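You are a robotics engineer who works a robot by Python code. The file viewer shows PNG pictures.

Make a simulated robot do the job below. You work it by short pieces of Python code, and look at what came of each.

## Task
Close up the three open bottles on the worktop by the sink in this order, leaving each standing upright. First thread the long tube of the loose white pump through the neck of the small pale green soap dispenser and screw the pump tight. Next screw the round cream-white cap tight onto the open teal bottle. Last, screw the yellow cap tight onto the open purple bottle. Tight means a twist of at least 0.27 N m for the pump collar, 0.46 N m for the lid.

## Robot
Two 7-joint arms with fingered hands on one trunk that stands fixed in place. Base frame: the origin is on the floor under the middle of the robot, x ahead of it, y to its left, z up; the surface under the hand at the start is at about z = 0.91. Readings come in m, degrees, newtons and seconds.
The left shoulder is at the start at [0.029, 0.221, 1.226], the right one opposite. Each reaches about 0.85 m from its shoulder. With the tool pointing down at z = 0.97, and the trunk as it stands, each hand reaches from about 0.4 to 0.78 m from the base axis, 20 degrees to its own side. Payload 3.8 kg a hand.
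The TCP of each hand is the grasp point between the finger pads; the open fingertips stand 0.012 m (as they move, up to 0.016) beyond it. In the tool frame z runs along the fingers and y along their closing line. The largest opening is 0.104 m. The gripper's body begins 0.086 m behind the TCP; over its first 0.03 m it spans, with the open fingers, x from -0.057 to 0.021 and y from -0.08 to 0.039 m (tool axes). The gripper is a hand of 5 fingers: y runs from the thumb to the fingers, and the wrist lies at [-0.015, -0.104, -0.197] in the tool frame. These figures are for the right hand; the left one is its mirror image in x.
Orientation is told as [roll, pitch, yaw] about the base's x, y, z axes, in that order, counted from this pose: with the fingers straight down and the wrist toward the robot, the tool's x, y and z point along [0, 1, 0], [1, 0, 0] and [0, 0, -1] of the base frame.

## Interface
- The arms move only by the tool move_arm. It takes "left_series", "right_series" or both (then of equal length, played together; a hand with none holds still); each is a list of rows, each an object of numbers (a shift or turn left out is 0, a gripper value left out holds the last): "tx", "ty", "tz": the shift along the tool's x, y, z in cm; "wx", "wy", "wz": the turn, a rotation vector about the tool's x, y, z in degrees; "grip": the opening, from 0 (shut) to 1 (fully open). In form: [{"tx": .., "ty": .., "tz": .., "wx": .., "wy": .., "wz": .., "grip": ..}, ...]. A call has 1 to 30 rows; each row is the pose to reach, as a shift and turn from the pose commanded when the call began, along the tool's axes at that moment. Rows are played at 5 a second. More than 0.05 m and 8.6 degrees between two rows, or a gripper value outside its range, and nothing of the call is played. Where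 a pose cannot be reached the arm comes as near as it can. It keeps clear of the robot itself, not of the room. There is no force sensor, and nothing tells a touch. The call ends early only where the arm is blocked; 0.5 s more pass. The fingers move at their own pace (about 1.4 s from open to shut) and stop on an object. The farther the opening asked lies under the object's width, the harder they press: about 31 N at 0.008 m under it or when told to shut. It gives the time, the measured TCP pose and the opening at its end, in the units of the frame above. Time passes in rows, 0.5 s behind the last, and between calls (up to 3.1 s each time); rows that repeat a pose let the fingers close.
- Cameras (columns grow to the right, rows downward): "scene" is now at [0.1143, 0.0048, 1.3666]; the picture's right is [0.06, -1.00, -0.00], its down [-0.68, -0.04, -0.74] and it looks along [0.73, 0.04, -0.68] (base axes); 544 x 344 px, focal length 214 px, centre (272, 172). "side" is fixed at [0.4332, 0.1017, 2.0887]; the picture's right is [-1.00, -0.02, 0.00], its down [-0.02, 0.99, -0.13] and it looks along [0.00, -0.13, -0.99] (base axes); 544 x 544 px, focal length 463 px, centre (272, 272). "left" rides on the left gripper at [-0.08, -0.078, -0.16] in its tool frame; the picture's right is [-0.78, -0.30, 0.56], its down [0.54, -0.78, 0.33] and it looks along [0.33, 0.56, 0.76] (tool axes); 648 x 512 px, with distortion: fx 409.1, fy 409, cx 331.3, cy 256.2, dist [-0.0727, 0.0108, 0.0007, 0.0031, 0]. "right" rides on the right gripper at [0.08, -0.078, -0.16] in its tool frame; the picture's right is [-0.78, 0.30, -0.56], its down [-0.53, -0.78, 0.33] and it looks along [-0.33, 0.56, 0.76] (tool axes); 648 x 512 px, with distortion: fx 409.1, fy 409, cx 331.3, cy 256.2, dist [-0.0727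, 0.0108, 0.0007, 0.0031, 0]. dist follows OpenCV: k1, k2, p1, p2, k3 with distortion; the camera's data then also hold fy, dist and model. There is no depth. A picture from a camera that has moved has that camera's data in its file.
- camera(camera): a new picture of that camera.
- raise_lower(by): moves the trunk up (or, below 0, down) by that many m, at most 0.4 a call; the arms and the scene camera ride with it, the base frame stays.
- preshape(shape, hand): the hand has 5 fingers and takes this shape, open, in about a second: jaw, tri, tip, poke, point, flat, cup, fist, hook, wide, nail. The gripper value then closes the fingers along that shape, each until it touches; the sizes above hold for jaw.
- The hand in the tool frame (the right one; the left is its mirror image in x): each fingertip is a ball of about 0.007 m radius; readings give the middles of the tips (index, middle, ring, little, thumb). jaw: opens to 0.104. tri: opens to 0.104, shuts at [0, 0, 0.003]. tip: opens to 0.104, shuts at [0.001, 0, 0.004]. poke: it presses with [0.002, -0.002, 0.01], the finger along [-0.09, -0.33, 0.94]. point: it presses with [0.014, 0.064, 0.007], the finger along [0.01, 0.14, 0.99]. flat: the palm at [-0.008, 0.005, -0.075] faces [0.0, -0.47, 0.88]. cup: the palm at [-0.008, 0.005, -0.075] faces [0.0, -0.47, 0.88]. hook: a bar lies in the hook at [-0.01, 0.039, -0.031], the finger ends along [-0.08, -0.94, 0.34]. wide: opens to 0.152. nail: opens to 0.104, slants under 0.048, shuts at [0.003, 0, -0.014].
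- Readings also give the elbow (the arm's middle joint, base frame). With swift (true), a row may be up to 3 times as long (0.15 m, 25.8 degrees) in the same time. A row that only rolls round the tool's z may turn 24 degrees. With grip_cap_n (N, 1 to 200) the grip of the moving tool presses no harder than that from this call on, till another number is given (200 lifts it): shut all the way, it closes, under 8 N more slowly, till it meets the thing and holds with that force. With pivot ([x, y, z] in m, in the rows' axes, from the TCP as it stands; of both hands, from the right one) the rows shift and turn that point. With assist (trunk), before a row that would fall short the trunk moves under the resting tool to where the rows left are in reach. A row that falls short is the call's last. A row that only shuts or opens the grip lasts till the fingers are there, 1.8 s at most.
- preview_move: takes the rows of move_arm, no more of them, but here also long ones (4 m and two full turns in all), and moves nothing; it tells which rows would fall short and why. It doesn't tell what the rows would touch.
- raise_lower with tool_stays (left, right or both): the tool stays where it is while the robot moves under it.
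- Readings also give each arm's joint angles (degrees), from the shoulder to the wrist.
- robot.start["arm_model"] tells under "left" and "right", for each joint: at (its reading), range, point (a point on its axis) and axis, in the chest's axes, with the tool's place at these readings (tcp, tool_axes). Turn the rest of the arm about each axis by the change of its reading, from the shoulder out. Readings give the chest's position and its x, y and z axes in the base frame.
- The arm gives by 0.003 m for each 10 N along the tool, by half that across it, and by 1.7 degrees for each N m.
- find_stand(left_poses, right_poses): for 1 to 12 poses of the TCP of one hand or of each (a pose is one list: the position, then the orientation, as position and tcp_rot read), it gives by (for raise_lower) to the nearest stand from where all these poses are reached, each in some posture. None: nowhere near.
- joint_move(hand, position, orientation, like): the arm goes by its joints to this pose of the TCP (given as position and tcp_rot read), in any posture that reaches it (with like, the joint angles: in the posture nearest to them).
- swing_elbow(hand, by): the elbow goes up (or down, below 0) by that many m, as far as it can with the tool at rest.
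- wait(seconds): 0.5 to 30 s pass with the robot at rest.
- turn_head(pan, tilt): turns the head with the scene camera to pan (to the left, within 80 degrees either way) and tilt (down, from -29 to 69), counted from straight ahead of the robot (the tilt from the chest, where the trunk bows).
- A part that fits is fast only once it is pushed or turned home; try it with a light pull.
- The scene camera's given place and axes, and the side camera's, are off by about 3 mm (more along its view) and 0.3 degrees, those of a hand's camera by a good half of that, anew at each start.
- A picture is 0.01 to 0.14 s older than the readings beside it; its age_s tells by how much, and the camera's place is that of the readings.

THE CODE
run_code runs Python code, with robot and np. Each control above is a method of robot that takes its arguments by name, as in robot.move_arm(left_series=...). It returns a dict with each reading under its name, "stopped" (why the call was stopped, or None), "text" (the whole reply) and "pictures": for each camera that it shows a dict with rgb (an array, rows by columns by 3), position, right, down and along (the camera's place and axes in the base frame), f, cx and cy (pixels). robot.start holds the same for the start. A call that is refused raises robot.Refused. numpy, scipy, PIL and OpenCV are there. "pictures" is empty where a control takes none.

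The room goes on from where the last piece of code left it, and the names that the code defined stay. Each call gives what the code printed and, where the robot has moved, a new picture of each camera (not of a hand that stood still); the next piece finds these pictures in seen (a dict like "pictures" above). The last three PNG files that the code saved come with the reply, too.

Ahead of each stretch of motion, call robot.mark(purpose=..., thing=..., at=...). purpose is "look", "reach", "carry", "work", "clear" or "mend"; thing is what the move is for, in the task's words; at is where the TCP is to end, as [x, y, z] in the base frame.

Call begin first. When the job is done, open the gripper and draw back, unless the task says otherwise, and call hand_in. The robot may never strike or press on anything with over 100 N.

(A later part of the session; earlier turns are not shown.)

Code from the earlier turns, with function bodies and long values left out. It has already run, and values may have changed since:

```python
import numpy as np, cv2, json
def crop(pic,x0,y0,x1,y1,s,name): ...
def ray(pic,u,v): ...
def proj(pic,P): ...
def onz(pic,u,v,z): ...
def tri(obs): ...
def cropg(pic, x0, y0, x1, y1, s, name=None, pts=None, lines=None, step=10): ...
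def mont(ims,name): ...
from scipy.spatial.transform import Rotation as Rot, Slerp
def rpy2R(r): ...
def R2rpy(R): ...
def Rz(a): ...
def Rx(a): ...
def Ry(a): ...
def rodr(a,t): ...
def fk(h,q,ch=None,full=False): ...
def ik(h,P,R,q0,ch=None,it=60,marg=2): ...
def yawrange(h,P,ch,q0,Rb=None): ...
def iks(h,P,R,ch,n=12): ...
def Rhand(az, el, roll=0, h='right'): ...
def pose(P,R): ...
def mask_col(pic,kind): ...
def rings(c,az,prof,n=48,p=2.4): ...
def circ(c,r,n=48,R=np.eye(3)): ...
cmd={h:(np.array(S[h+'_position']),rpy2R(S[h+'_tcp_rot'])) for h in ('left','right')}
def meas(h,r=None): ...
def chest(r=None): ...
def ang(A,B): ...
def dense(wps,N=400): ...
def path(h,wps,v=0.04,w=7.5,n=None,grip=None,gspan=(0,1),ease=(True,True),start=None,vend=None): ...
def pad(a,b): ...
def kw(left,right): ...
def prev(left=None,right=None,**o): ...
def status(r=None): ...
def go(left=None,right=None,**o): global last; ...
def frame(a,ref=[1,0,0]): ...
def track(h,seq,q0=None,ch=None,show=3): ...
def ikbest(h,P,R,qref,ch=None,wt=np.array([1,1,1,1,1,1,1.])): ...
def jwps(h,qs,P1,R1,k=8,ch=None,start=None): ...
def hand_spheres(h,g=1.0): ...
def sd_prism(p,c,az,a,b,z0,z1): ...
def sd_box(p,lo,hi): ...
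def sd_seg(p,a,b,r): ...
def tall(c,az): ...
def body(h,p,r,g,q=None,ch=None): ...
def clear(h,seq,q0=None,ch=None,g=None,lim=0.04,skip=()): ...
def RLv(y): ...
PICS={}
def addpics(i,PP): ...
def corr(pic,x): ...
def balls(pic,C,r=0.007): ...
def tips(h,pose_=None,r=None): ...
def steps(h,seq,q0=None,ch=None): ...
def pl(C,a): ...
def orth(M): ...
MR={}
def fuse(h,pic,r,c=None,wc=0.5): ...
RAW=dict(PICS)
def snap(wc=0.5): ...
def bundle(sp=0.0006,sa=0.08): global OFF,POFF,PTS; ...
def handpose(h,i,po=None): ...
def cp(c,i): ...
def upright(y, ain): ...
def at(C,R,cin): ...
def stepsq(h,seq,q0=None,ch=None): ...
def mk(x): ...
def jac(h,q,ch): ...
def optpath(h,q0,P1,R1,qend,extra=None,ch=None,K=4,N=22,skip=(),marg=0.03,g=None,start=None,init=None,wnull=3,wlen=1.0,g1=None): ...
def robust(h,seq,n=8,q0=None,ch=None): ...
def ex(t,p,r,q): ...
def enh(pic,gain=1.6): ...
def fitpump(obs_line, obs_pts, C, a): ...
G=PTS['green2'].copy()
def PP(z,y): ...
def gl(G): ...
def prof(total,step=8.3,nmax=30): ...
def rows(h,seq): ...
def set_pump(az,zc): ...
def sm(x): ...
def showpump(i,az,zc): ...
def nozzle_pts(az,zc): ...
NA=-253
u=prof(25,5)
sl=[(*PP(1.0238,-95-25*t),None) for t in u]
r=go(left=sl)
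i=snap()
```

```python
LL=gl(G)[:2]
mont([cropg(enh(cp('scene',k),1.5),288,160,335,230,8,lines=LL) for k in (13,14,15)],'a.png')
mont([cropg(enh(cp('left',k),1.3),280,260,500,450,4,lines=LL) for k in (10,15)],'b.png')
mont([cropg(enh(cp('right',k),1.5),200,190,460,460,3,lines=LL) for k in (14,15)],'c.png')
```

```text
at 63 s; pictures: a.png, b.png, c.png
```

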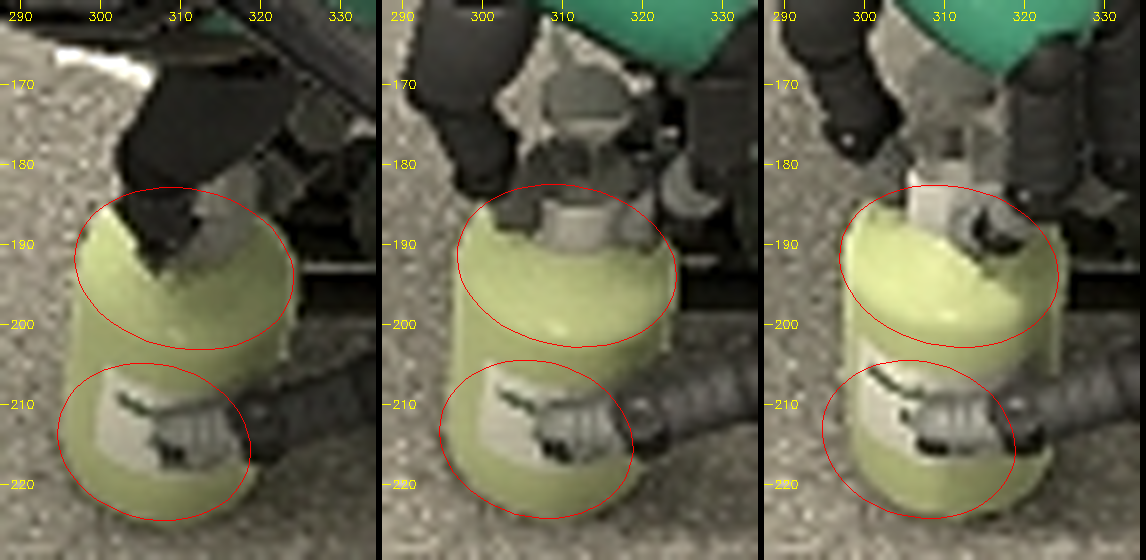

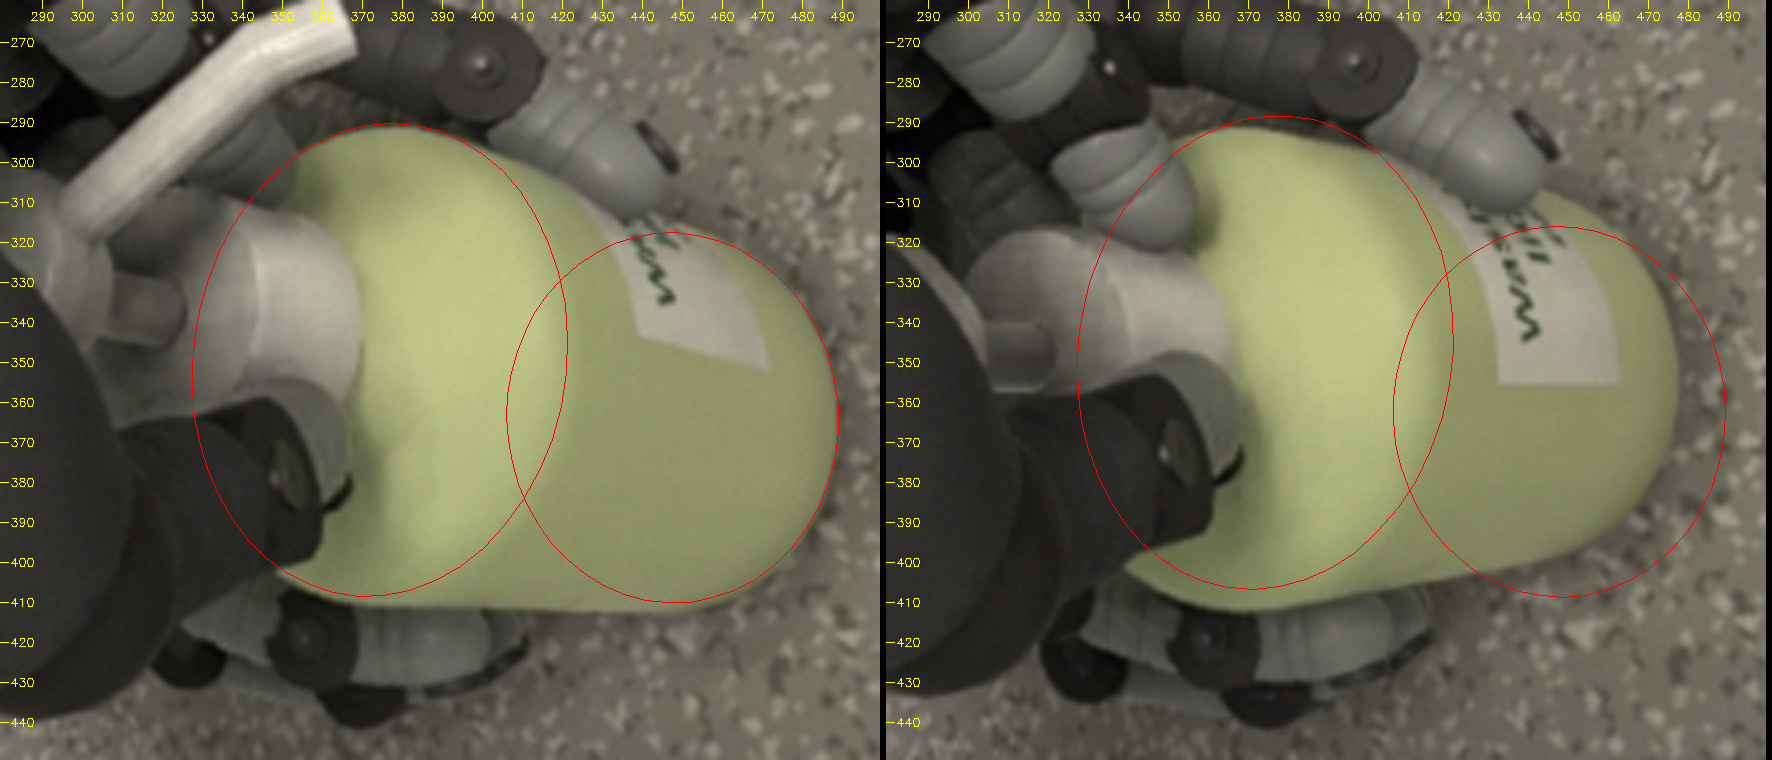

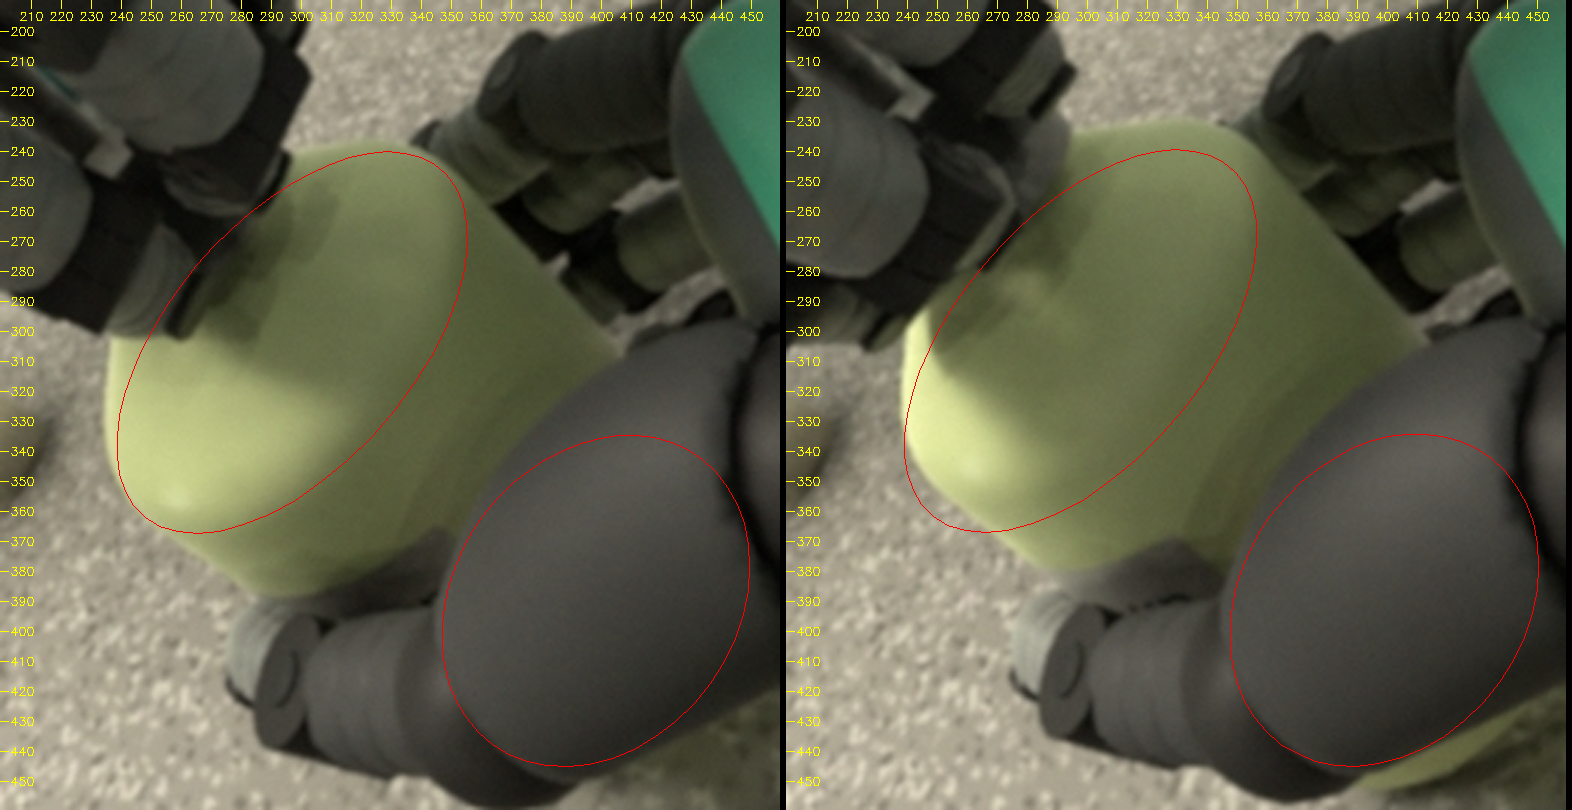

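```python
robot.mark(purpose='mend',thing='let the tilted green soap dispenser stand upright again',at=cmd['left'][0].tolist())
sl=[(*cmd['left'],g) for g in (0.2,0.3,0.42,0.55,0.62,0.62,0.62)]
sr=[(*cmd['right'],g) for g in (0.51,0.54,0.58,0.62,0.67,0.72,0.72)]
r=go(left=sl,right=sr); print(r['left_fingertips'],r['right_fingertips'])
i=snap()
LL=gl(G)[:2]+pl(np.r_[G[:2],1.024],np.array([0,0,-1.]))[:3]
cropg(enh(cp('left',i),1.3),240,240,500,450,5,'a.png',lines=LL)
cropg(enh(cp('right',i),1.5),100,90,460,460,3,'b.png',lines=LL+[nozzle_pts(a,1.024)[1:] for a in (-20,0,20)])
cropg(enh(cp('scene',i),1.5),288,150,335,230,11,'c.png',lines=LL)
```

```text
t 66.0 stopped None chest [-0.0117, 0.0005, 1.2324] [0.998, 0.0, -0.0637]
left [ 0.4466 -0.0574  1.0288] [8.4, -2.2, -120.1] open 0.0618 err mm [0.5 0.4 0.9] deg [-0.34  0.05  0.04] q [94.3, 25.2, -92.1, 86.1, 123.4, -63.5, -70.2] elbow [0.3042, 0.3178, 1.2311]
right [ 0.4485 -0.0572  0.9672] [74.2, -0.1, 14.2] open 0.0753 err mm [-0.3  0.4 -1.8] deg [ 0.22 -0.05  0.2 ] q [13.4, 41.2, -24.5, 103.6, -72.0, 41.8, -169.6] elbow [0.0919, -0.4049, 1.0106]
left joints allow a turn about the tool's z of: [120.0, -50.0]
right joints allow a turn about the tool's z of: [190.0, 0.0]
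[[-0.0058, 0.039, 0.0041], [0.0111, 0.0395, 0.0035], [0.0278, 0.0397, -0.0004], [0.0415, 0.0418, -0.0125], [-0.0004, -0.0406, 0.0022]] [[0.0061, 0.044, 0.0043], [-0.0108, 0.0457, 0.0039], [-0.0281, 0.0447, 0.0006], [-0.0411, 0.045, -0.0127], [-0.0002, -0.0451, 0.0027]]
snap 16 {'left': array([-0.2, -0.3,  0. ]), 'right': array([-0.5,  0.7, -0.5])}
at 66 s; pictures: scene, right, left, side, a.png, b.png, c.png
```

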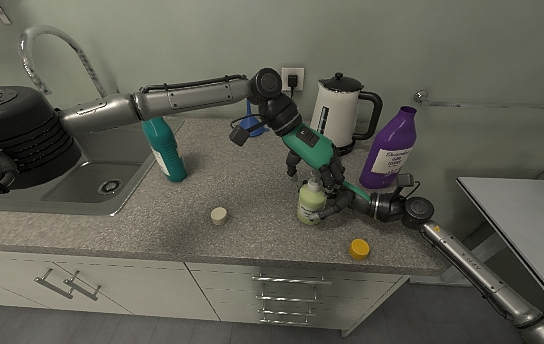

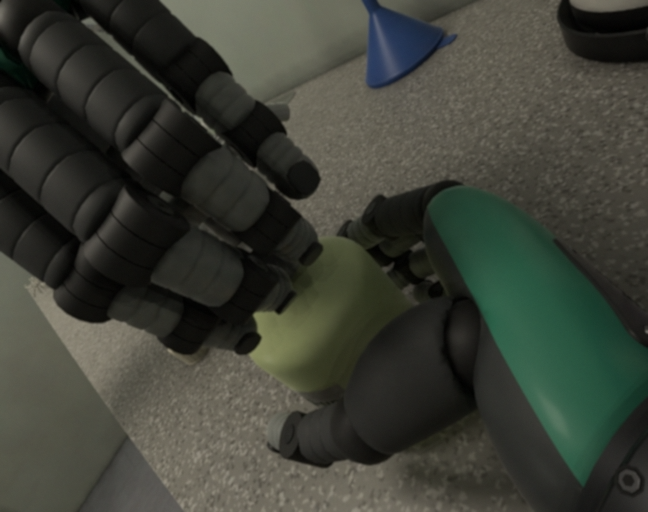

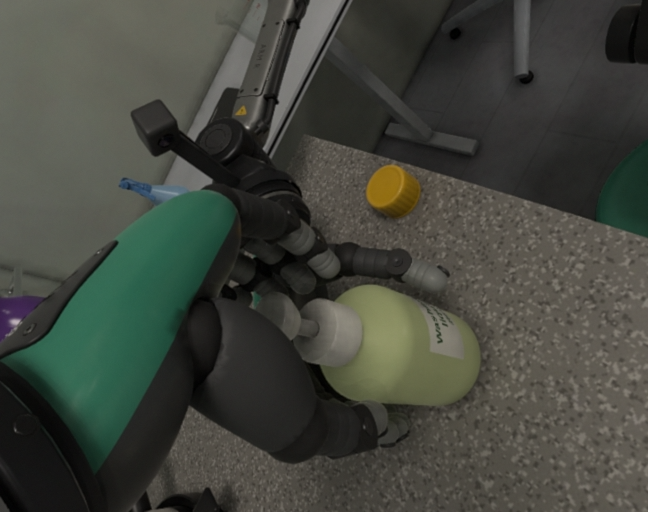

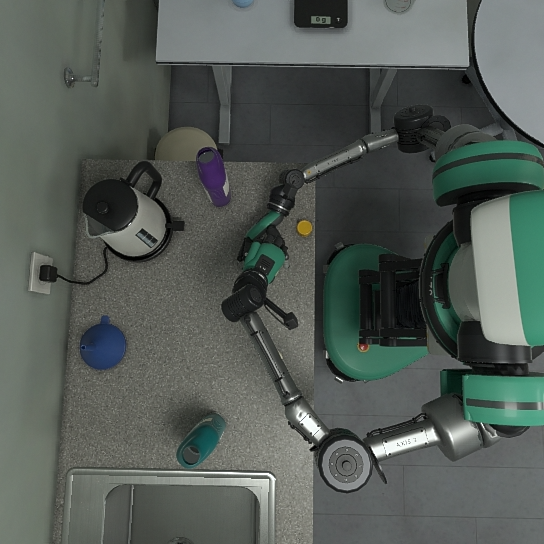

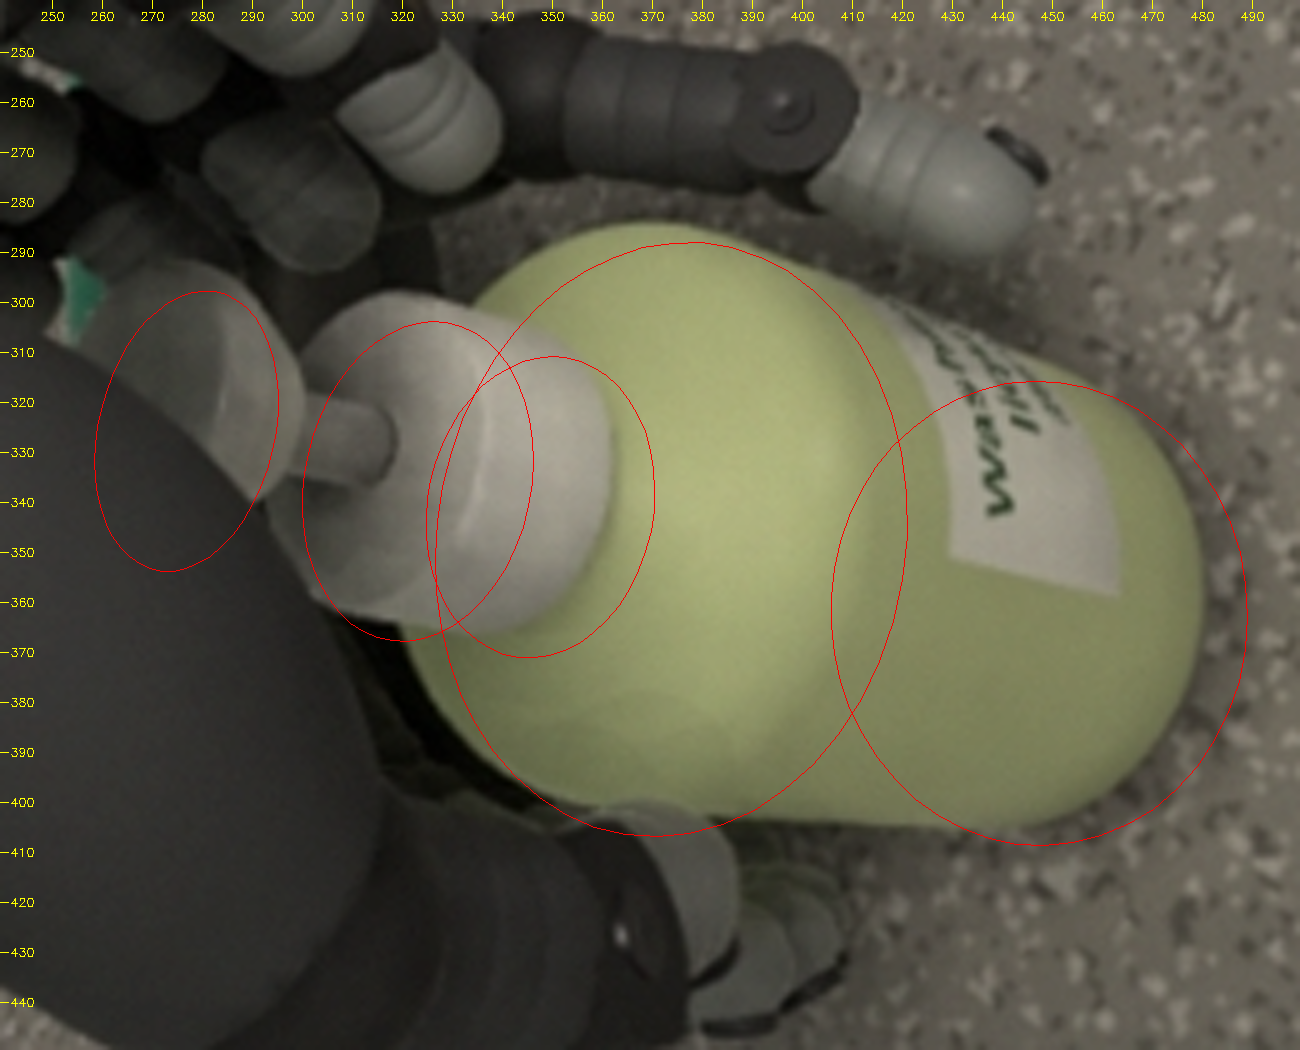

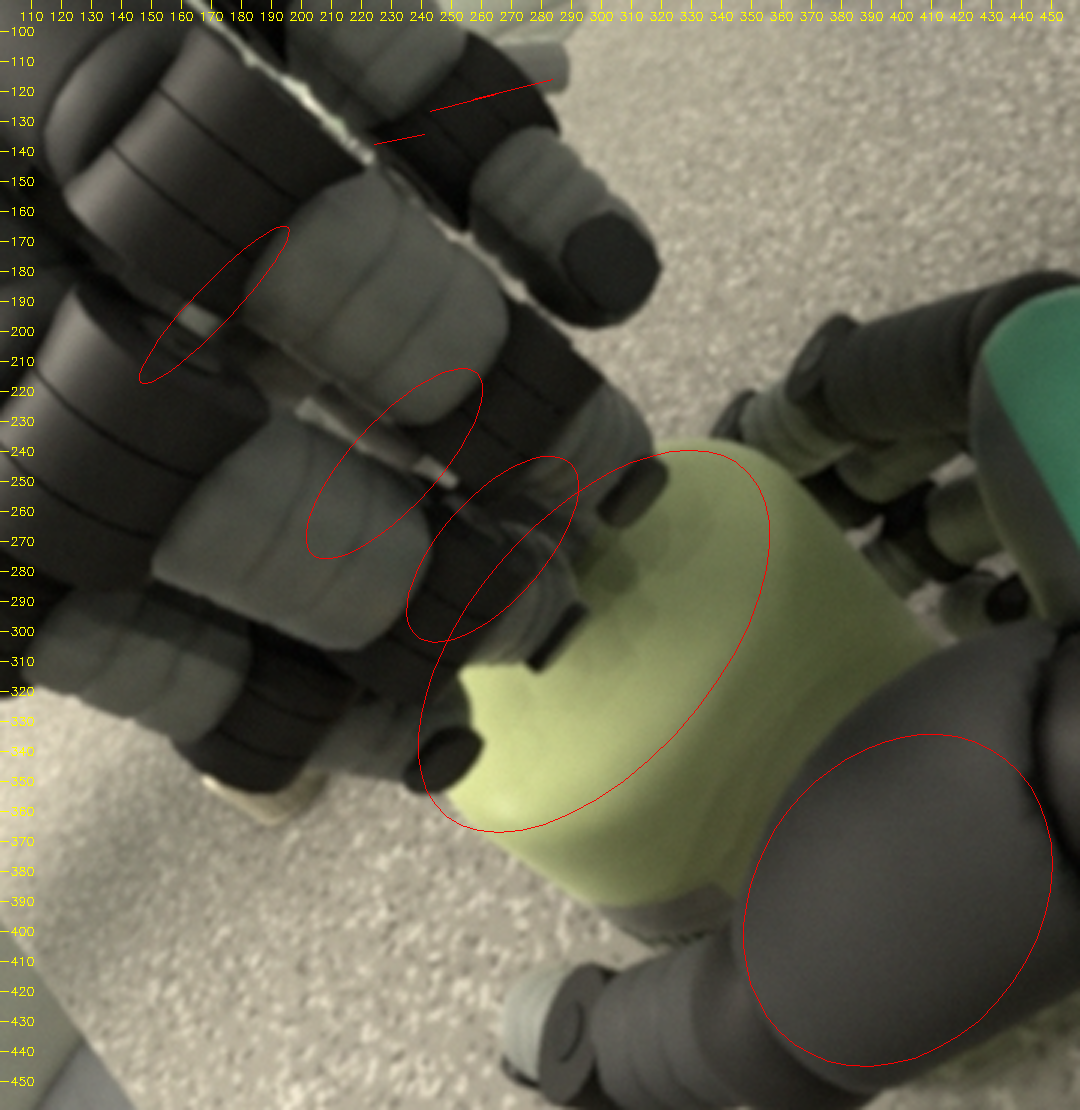

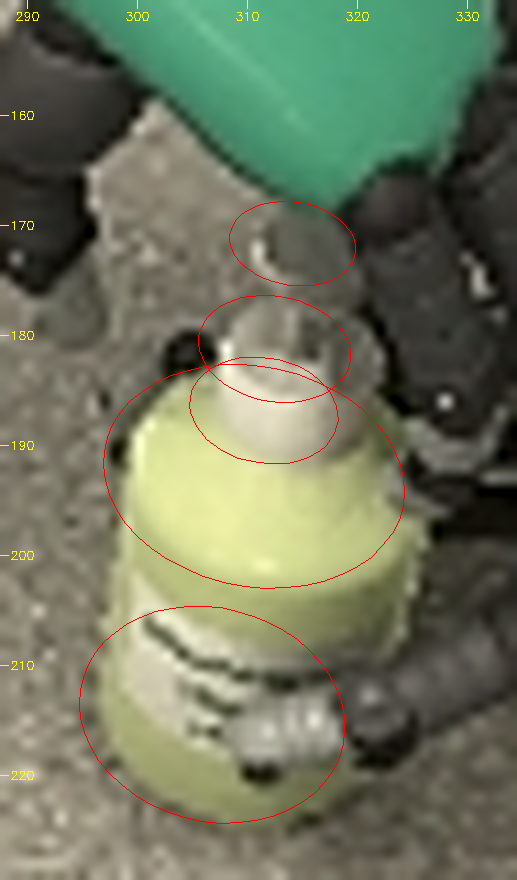

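```python
l=cp('left',16)
g1=onz(l,314.6,329.3,1.0333); print(g1,G)
G[:2]=g1[:2]
LL=gl(G)[:2]+pl(np.r_[G[:2],1.0243],np.array([0,0,-1.]))[:3]
mont([cropg(enh(l,1.3),240,240,500,450,4,lines=LL),cropg(enh(cp('scene',16),1.5),288,150,335,230,10,lines=LL)],'a.png')
cropg(enh(cp('right',16),1.5),200,90,460,460,3,'b.png',lines=LL+[nozzle_pts(a,1.024)[1:] for a in (-30,-15,0)])
```

```text
[ 0.4505 -0.0683  1.0333] [ 0.4503 -0.0625  1.0295]
at 66 s; pictures: a.png, b.png
```

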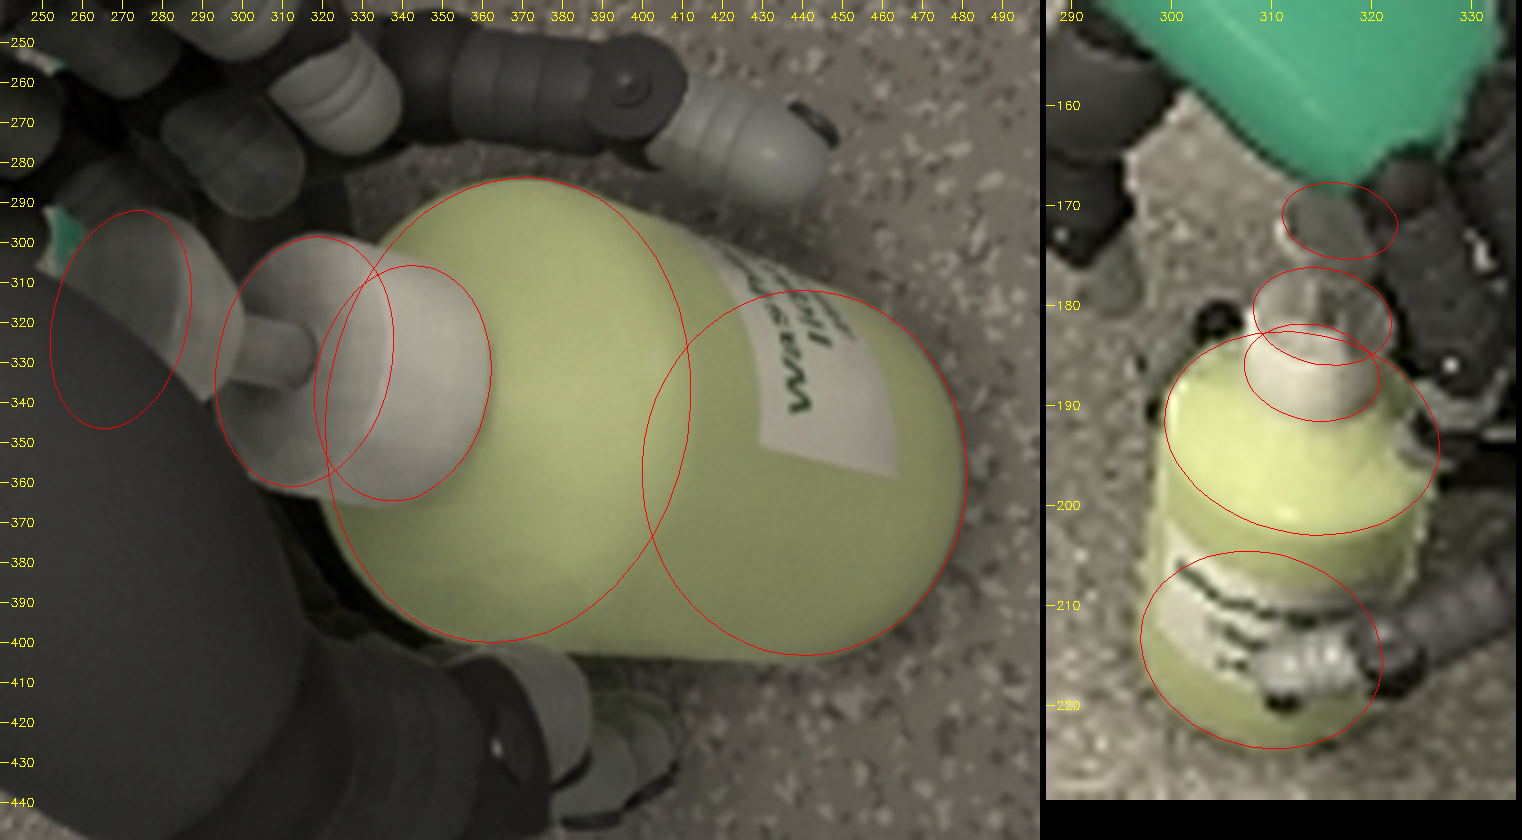

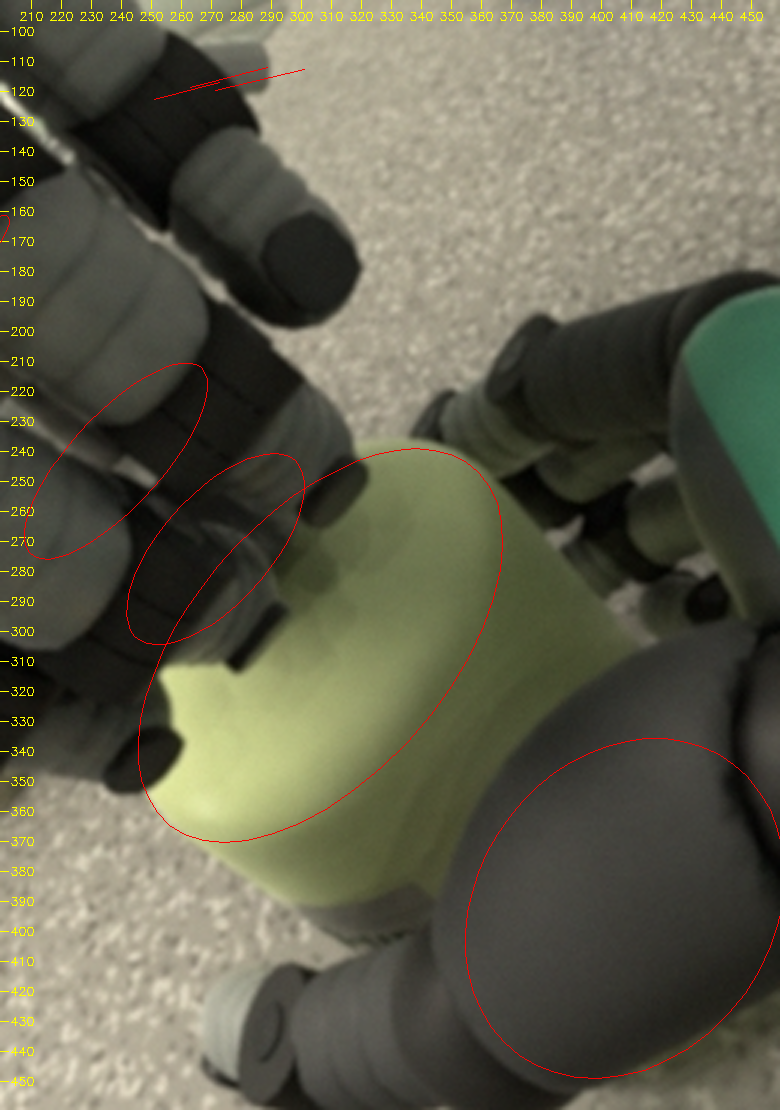

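```python
pr,Rr=cmd['right']; pr2=np.r_[G[:2]+[0.0006,-0.0006],0.9695]
cin=np.array([0.0015,0.0008,0.0045])
robot.mark(purpose='mend',thing='grip the green soap dispenser firmly',at=pr2.tolist())
sr=[(pr+(pr2-pr)*f,Rr,g) for f,g in ((0.3,0.72),(0.8,0.72),(1,0.68),(1,0.62),(1,0.55),(1,0.42),(1,0.42),(1,0.42))]
sl=path('left',[PP(1.0245,-120)],n=4)
r=go(left=sl,right=sr); print(r['right_fingertips'])
i=snap()
def showg(i,zc=1.0243,az=(-30,-15,0)):
    LL=gl(G)[:2]+pl(np.r_[G[:2],zc],np.array([0,0,-1.]))[:3]
    mont([cropg(enh(cp('left',i),1.3),240,240,500,450,4,lines=LL),cropg(enh(cp('scene',i),1.5),288,150,335,230,10,lines=LL)],'a.png')
    cropg(enh(cp('right',i),1.5),200,90,460,460,3,'b.png',lines=LL+[nozzle_pts(a,zc)[1:] for a in az])
showg(i)
```

```text
t 68.3 stopped None chest [-0.0117, 0.0005, 1.2324] [0.998, 0.0, -0.0637]
left [ 0.4492 -0.0664  1.0275] [8.4, -2.2, -120.1] open 0.0618 err mm [ 0.1  0.1 -1.2] deg [-0.34  0.05  0.04] q [94.1, 23.5, -91.8, 84.6, 123.2, -63.6, -70.0] elbow [0.3097, 0.3128, 1.2323]
right [ 0.4509 -0.069   0.97  ] [74.2, -0.1, 14.2] open 0.0492 err mm [-0.2 -0.1  0.5] deg [ 0.22 -0.05  0.2 ] q [13.0, 41.7, -23.0, 102.8, -70.4, 43.2, -170.9] elbow [0.0911, -0.4092, 1.0125]
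left joints allow a turn about the tool's z of: [120.0, -50.0]
right joints allow a turn about the tool's z of: [180.0, 0.0]
[[0.006, 0.0359, 0.0037], [-0.0101, 0.0372, 0.0038], [-0.0276, 0.036, -0.0005], [-0.0429, 0.032, -0.0117], [0.0006, -0.0339, 0.0034]]
snap 17 {'left': array([-0.2, -0.1, -0.6]), 'right': array([0. , 0.4, 0.1])}
at 68 s; pictures: scene, right, left, side, a.png, b.png
```

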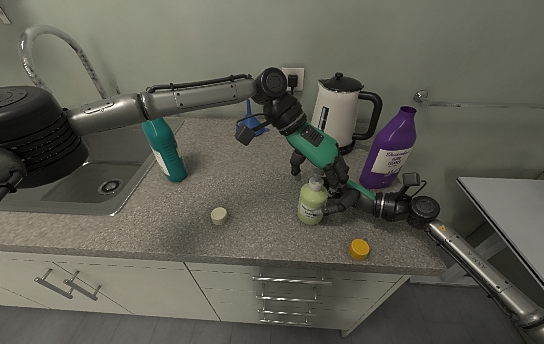

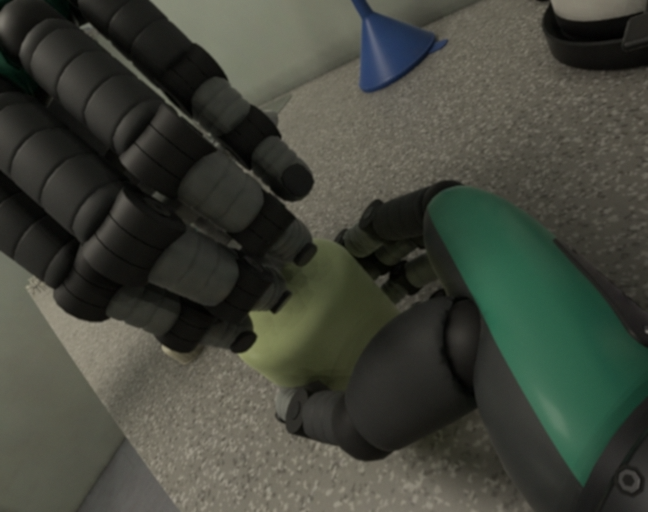

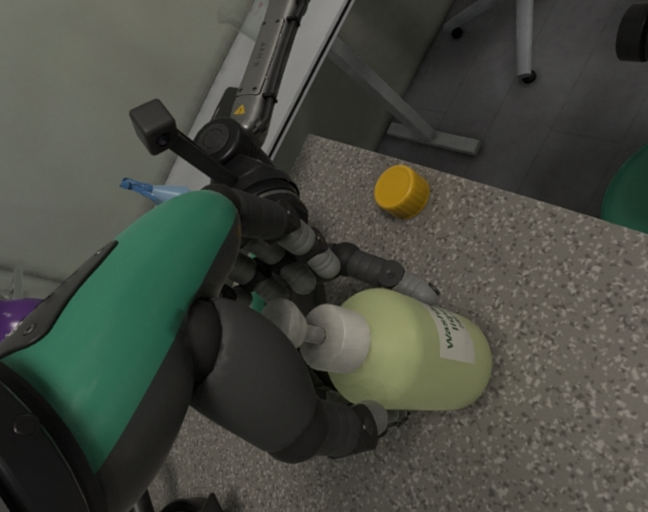

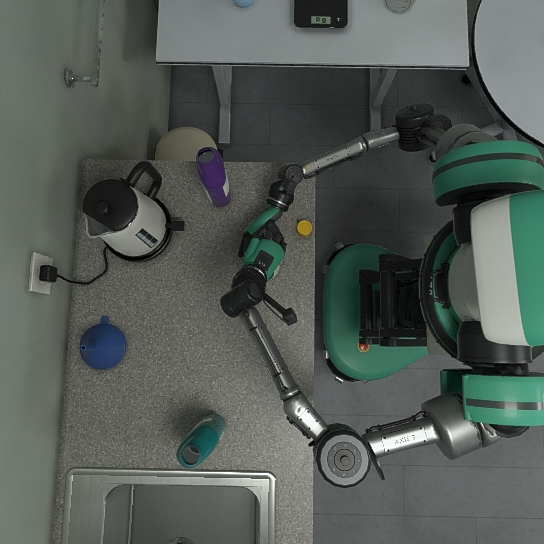

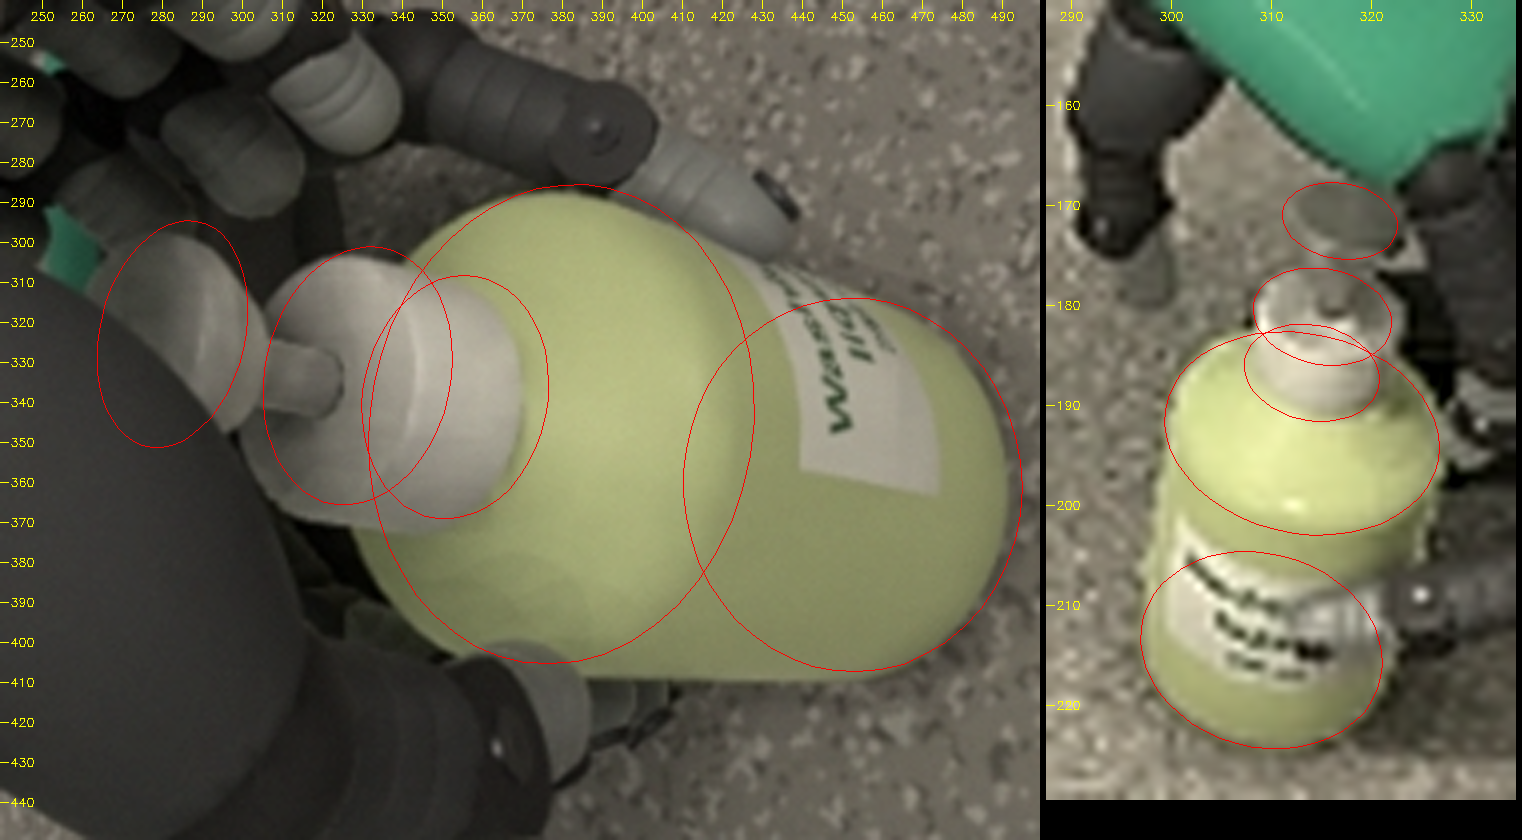

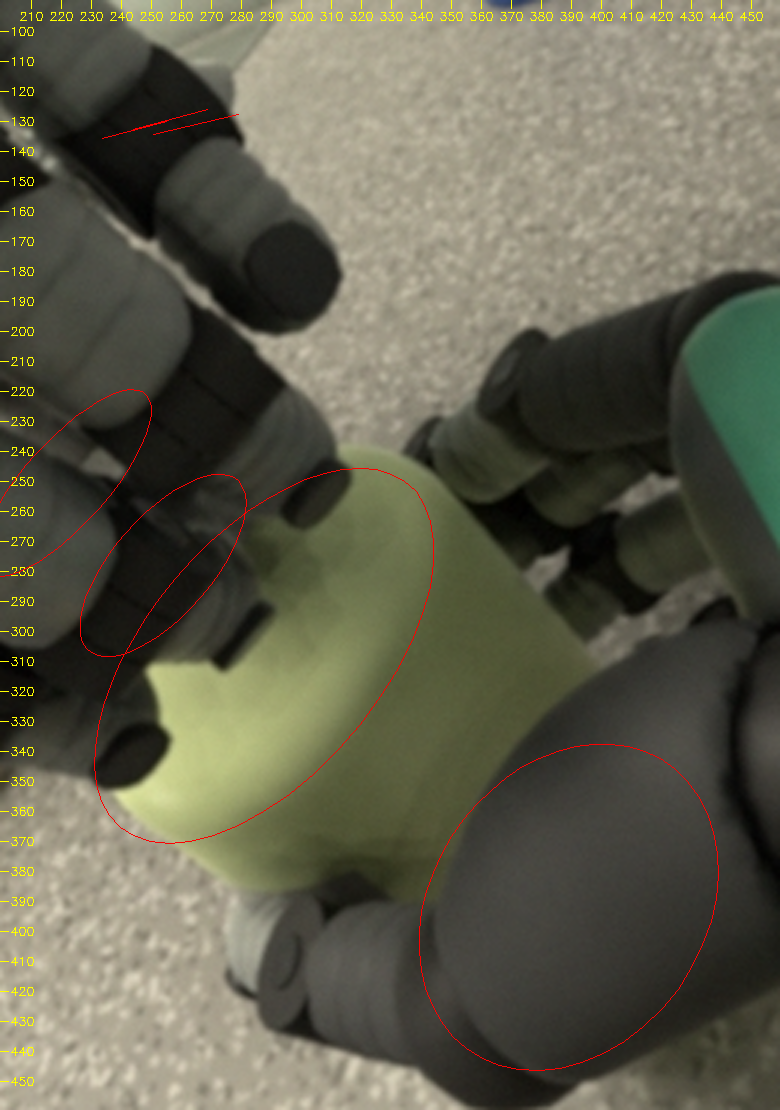

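```python
g1=onz(cp('left',17),321.3,334.6,1.0333); print(g1-G); G[:2]=g1[:2]
u=prof(25,4.5)
sl=[(*PP(1.0246,-120),g) for g in (0.5,0.38)]+[(*PP(1.0246,-120),0.0),(*PP(1.0246,-120),0.0)]+[(*PP(1.0244,-120-25*t),None) for t in u]
robot.mark(purpose='work',thing='final tightening twist of the pump collar',at=sl[-1][0].tolist())
r=go(left=sl); print(r['left_fingertips'],r['right_fingertips'])
i=snap()
def yawerr(h,i): return Rot.from_matrix(orth(meas(h)[1]+np.array([RAW[(h,i)][k] for k in('right','down','along')]).T@MR[h].T)@cmd[h][1].T).as_rotvec(degrees=True)
print(yawerr('left',i),yawerr('right',i))
showg(i,az=(-45,-30,-15))
```

```text
[ 0.0028 -0.0031  0.0038]
t 71.9 stopped None chest [-0.0097, -0.0003, 1.2277] [0.9978, 0.0, -0.0666]
left [ 0.4532 -0.0687  1.0297] [8.5, -2.0, -144.7] open 0.0242 err mm [0.4 0.5 1.1] deg [-0.25 -0.03  0.44] q [93.2, 12.9, -89.3, 67.5, 128.5, -83.3, -95.1] elbow [0.3206, 0.2562, 1.2206]
right [ 0.4507 -0.0689  0.9698] [74.1, -0.3, 13.7] open 0.0496 err mm [-0.4  0.   0.3] deg [ 0.17 -0.27 -0.3 ] q [12.7, 42.3, -22.8, 104.0, -70.9, 42.3, -169.9] elbow [0.0901, -0.4096, 1.009]
left joints allow a turn about the tool's z of: [90.0, -70.0]
[[-0.0069, 0.0205, 0.0043], [0.0107, 0.021, 0.0026], [0.0283, 0.0172, 0.0002], [0.0421, 0.0195, -0.0128], [-0.007, -0.0171, 0.0014]] [[0.0064, 0.034, 0.004], [-0.0101, 0.0372, 0.0038], [-0.0268, 0.0354, -0.0007], [-0.0429, 0.032, -0.0117], [0.0007, -0.0351, 0.0028]]
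snap 18 {'left': array([-0.2,  0.2,  0.3]), 'right': array([-0.2,  0.6, -0.1])}
[-0.3432 -0.1433  0.5159] [ 0.1262 -0.2029 -0.3527]
at 72 s; pictures: scene, left, side, a.png, b.png
```

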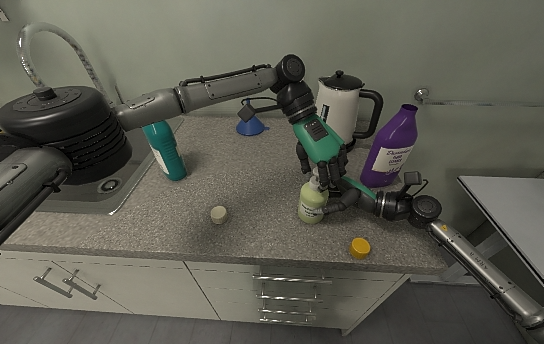

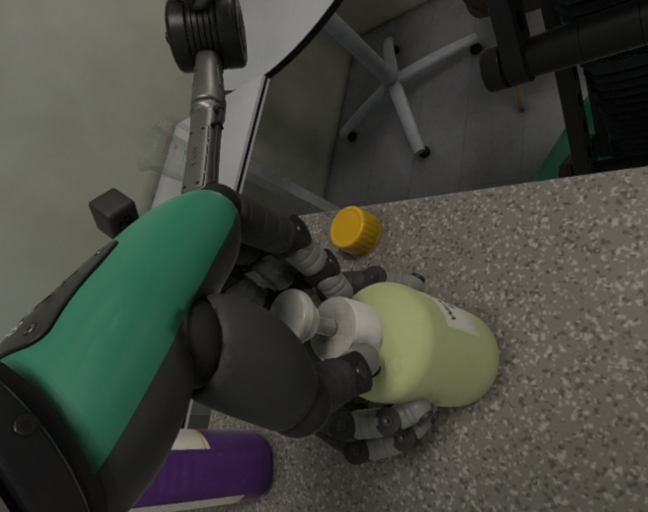

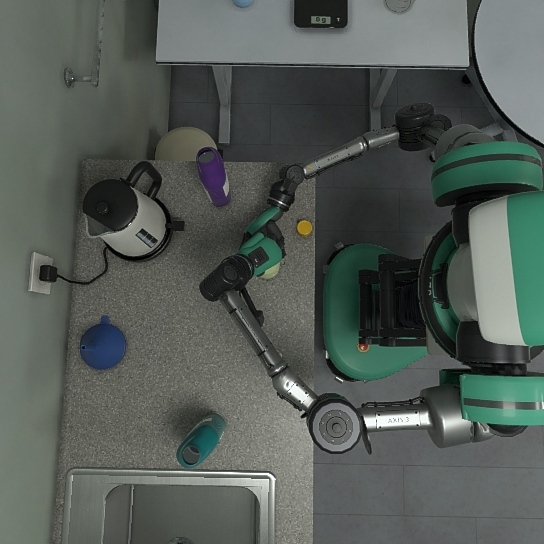

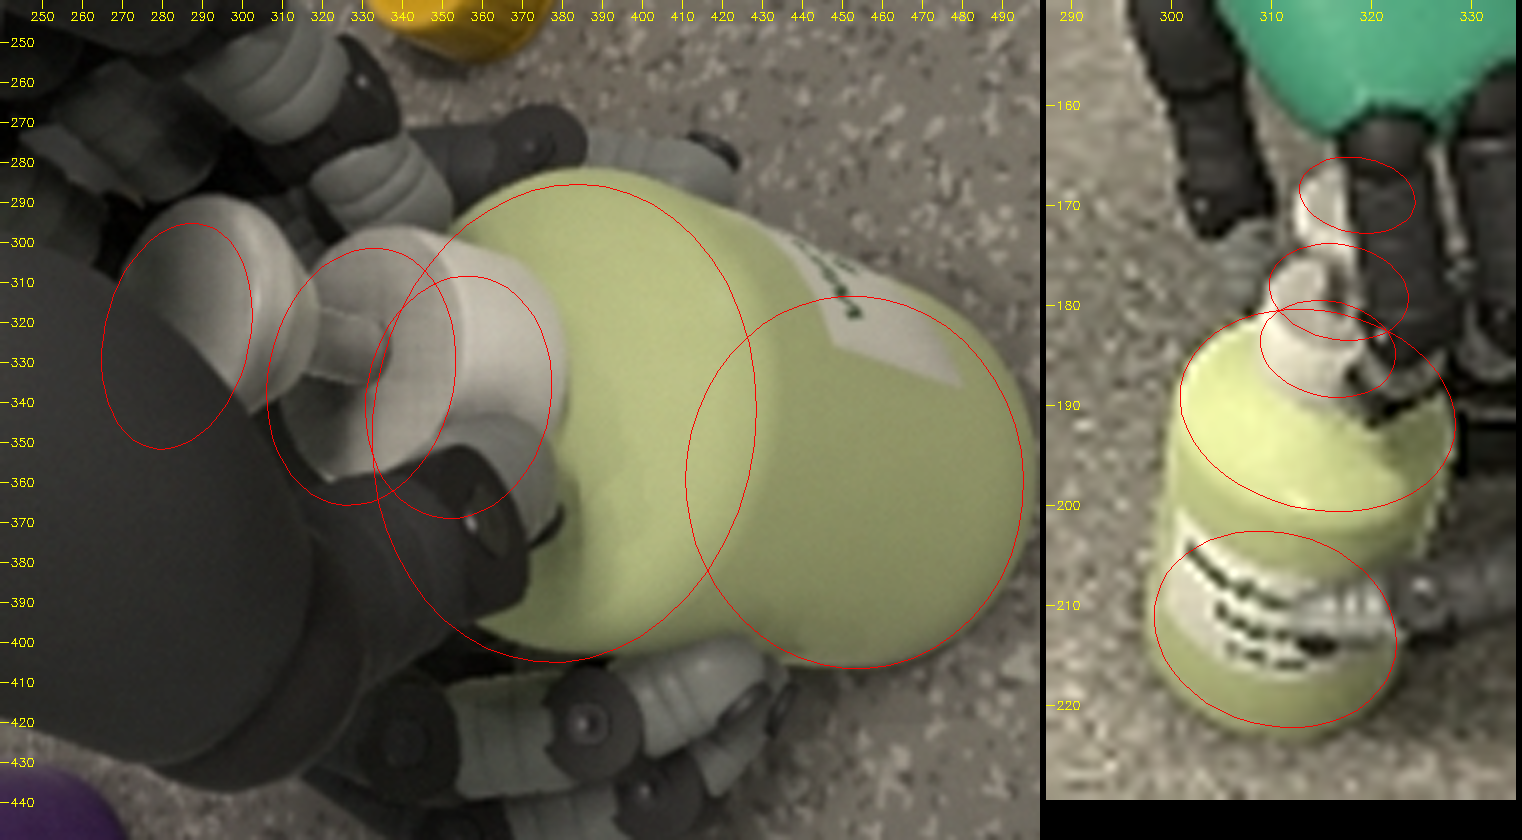

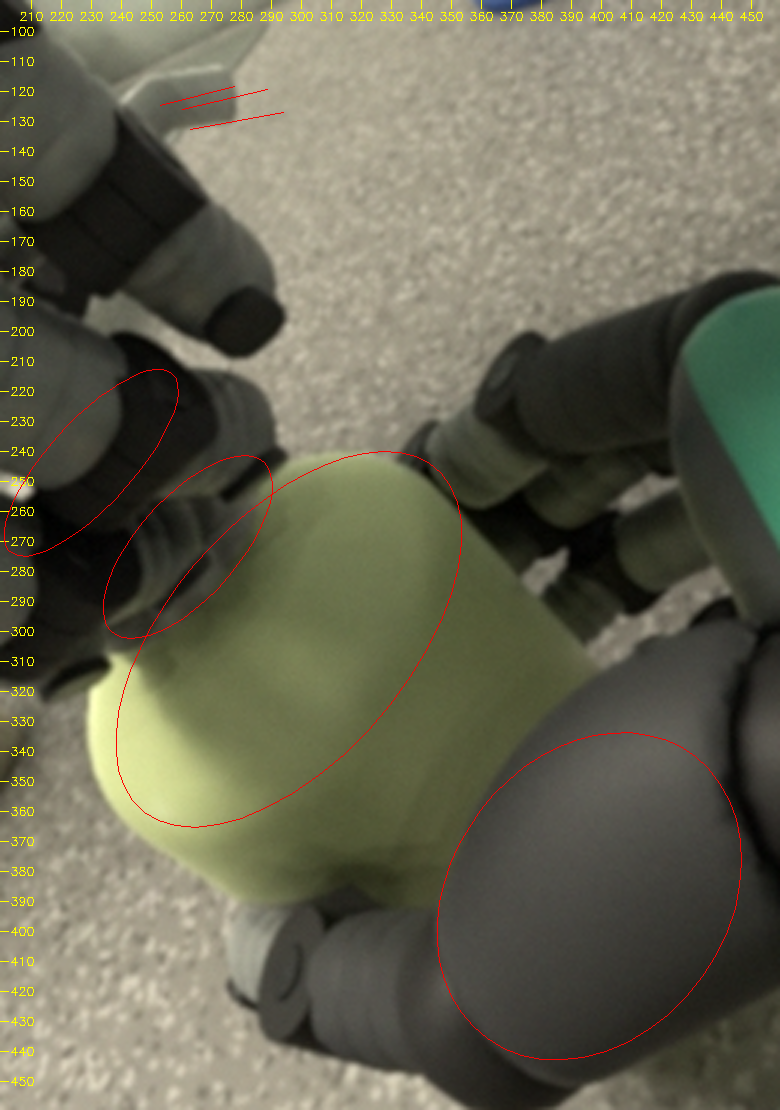

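```python
u=prof(15,4)
sl=[(*PP(1.0244,-145-15*t),None) for t in u]
robot.mark(purpose='work',thing='final tightening twist of the pump collar',at=sl[-1][0].tolist())
r=go(left=sl); print(r['left_fingertips'],r['right_fingertips'])
i=snap()
print(yawerr('left',i),yawerr('right',i))
showg(i,az=(-45,-30,-15))
```

```text
t 73.6 stopped None chest [-0.0097, -0.0003, 1.2277] [0.9978, 0.0, -0.0666]
left [ 0.4543 -0.0692  1.0297] [8.4, -2.3, -159.2] open 0.022 err mm [ 0.9 -0.1  1.1] deg [-0.26  0.35  0.94] q [92.6, 5.3, -88.2, 55.9, 127.9, -95.8, -108.9] elbow [0.3214, 0.2182, 1.222]
right [ 0.451  -0.0695  0.9705] [74.1, -0.3, 13.6] open 0.0504 err mm [-0.1 -0.6  1. ] deg [ 0.17 -0.27 -0.4 ] q [12.8, 42.3, -22.8, 104.0, -70.9, 42.2, -169.8] elbow [0.0901, -0.4096, 1.009]
left joints allow a turn about the tool's z of: [70.0, -90.0]
[[-0.0079, 0.0166, 0.0032], [0.0117, 0.0205, 0.0035], [0.0279, 0.0141, -0.0003], [0.043, 0.0159, -0.0113], [-0.0019, -0.0143, 0.0009]] [[0.0058, 0.0348, 0.0034], [-0.0113, 0.0356, 0.0042], [-0.027, 0.0365, 0.0003], [-0.0429, 0.032, -0.0117], [0.0015, -0.0343, 0.0033]]
snap 19 {'left': array([ 0.1, -0.1,  0.1]), 'right': array([0. , 0.3, 0.5])}
[-0.2376  0.3489  0.9992] [ 0.1811 -0.2433 -0.4556]
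at 74 s; pictures: scene, left, side, a.png, b.png
```

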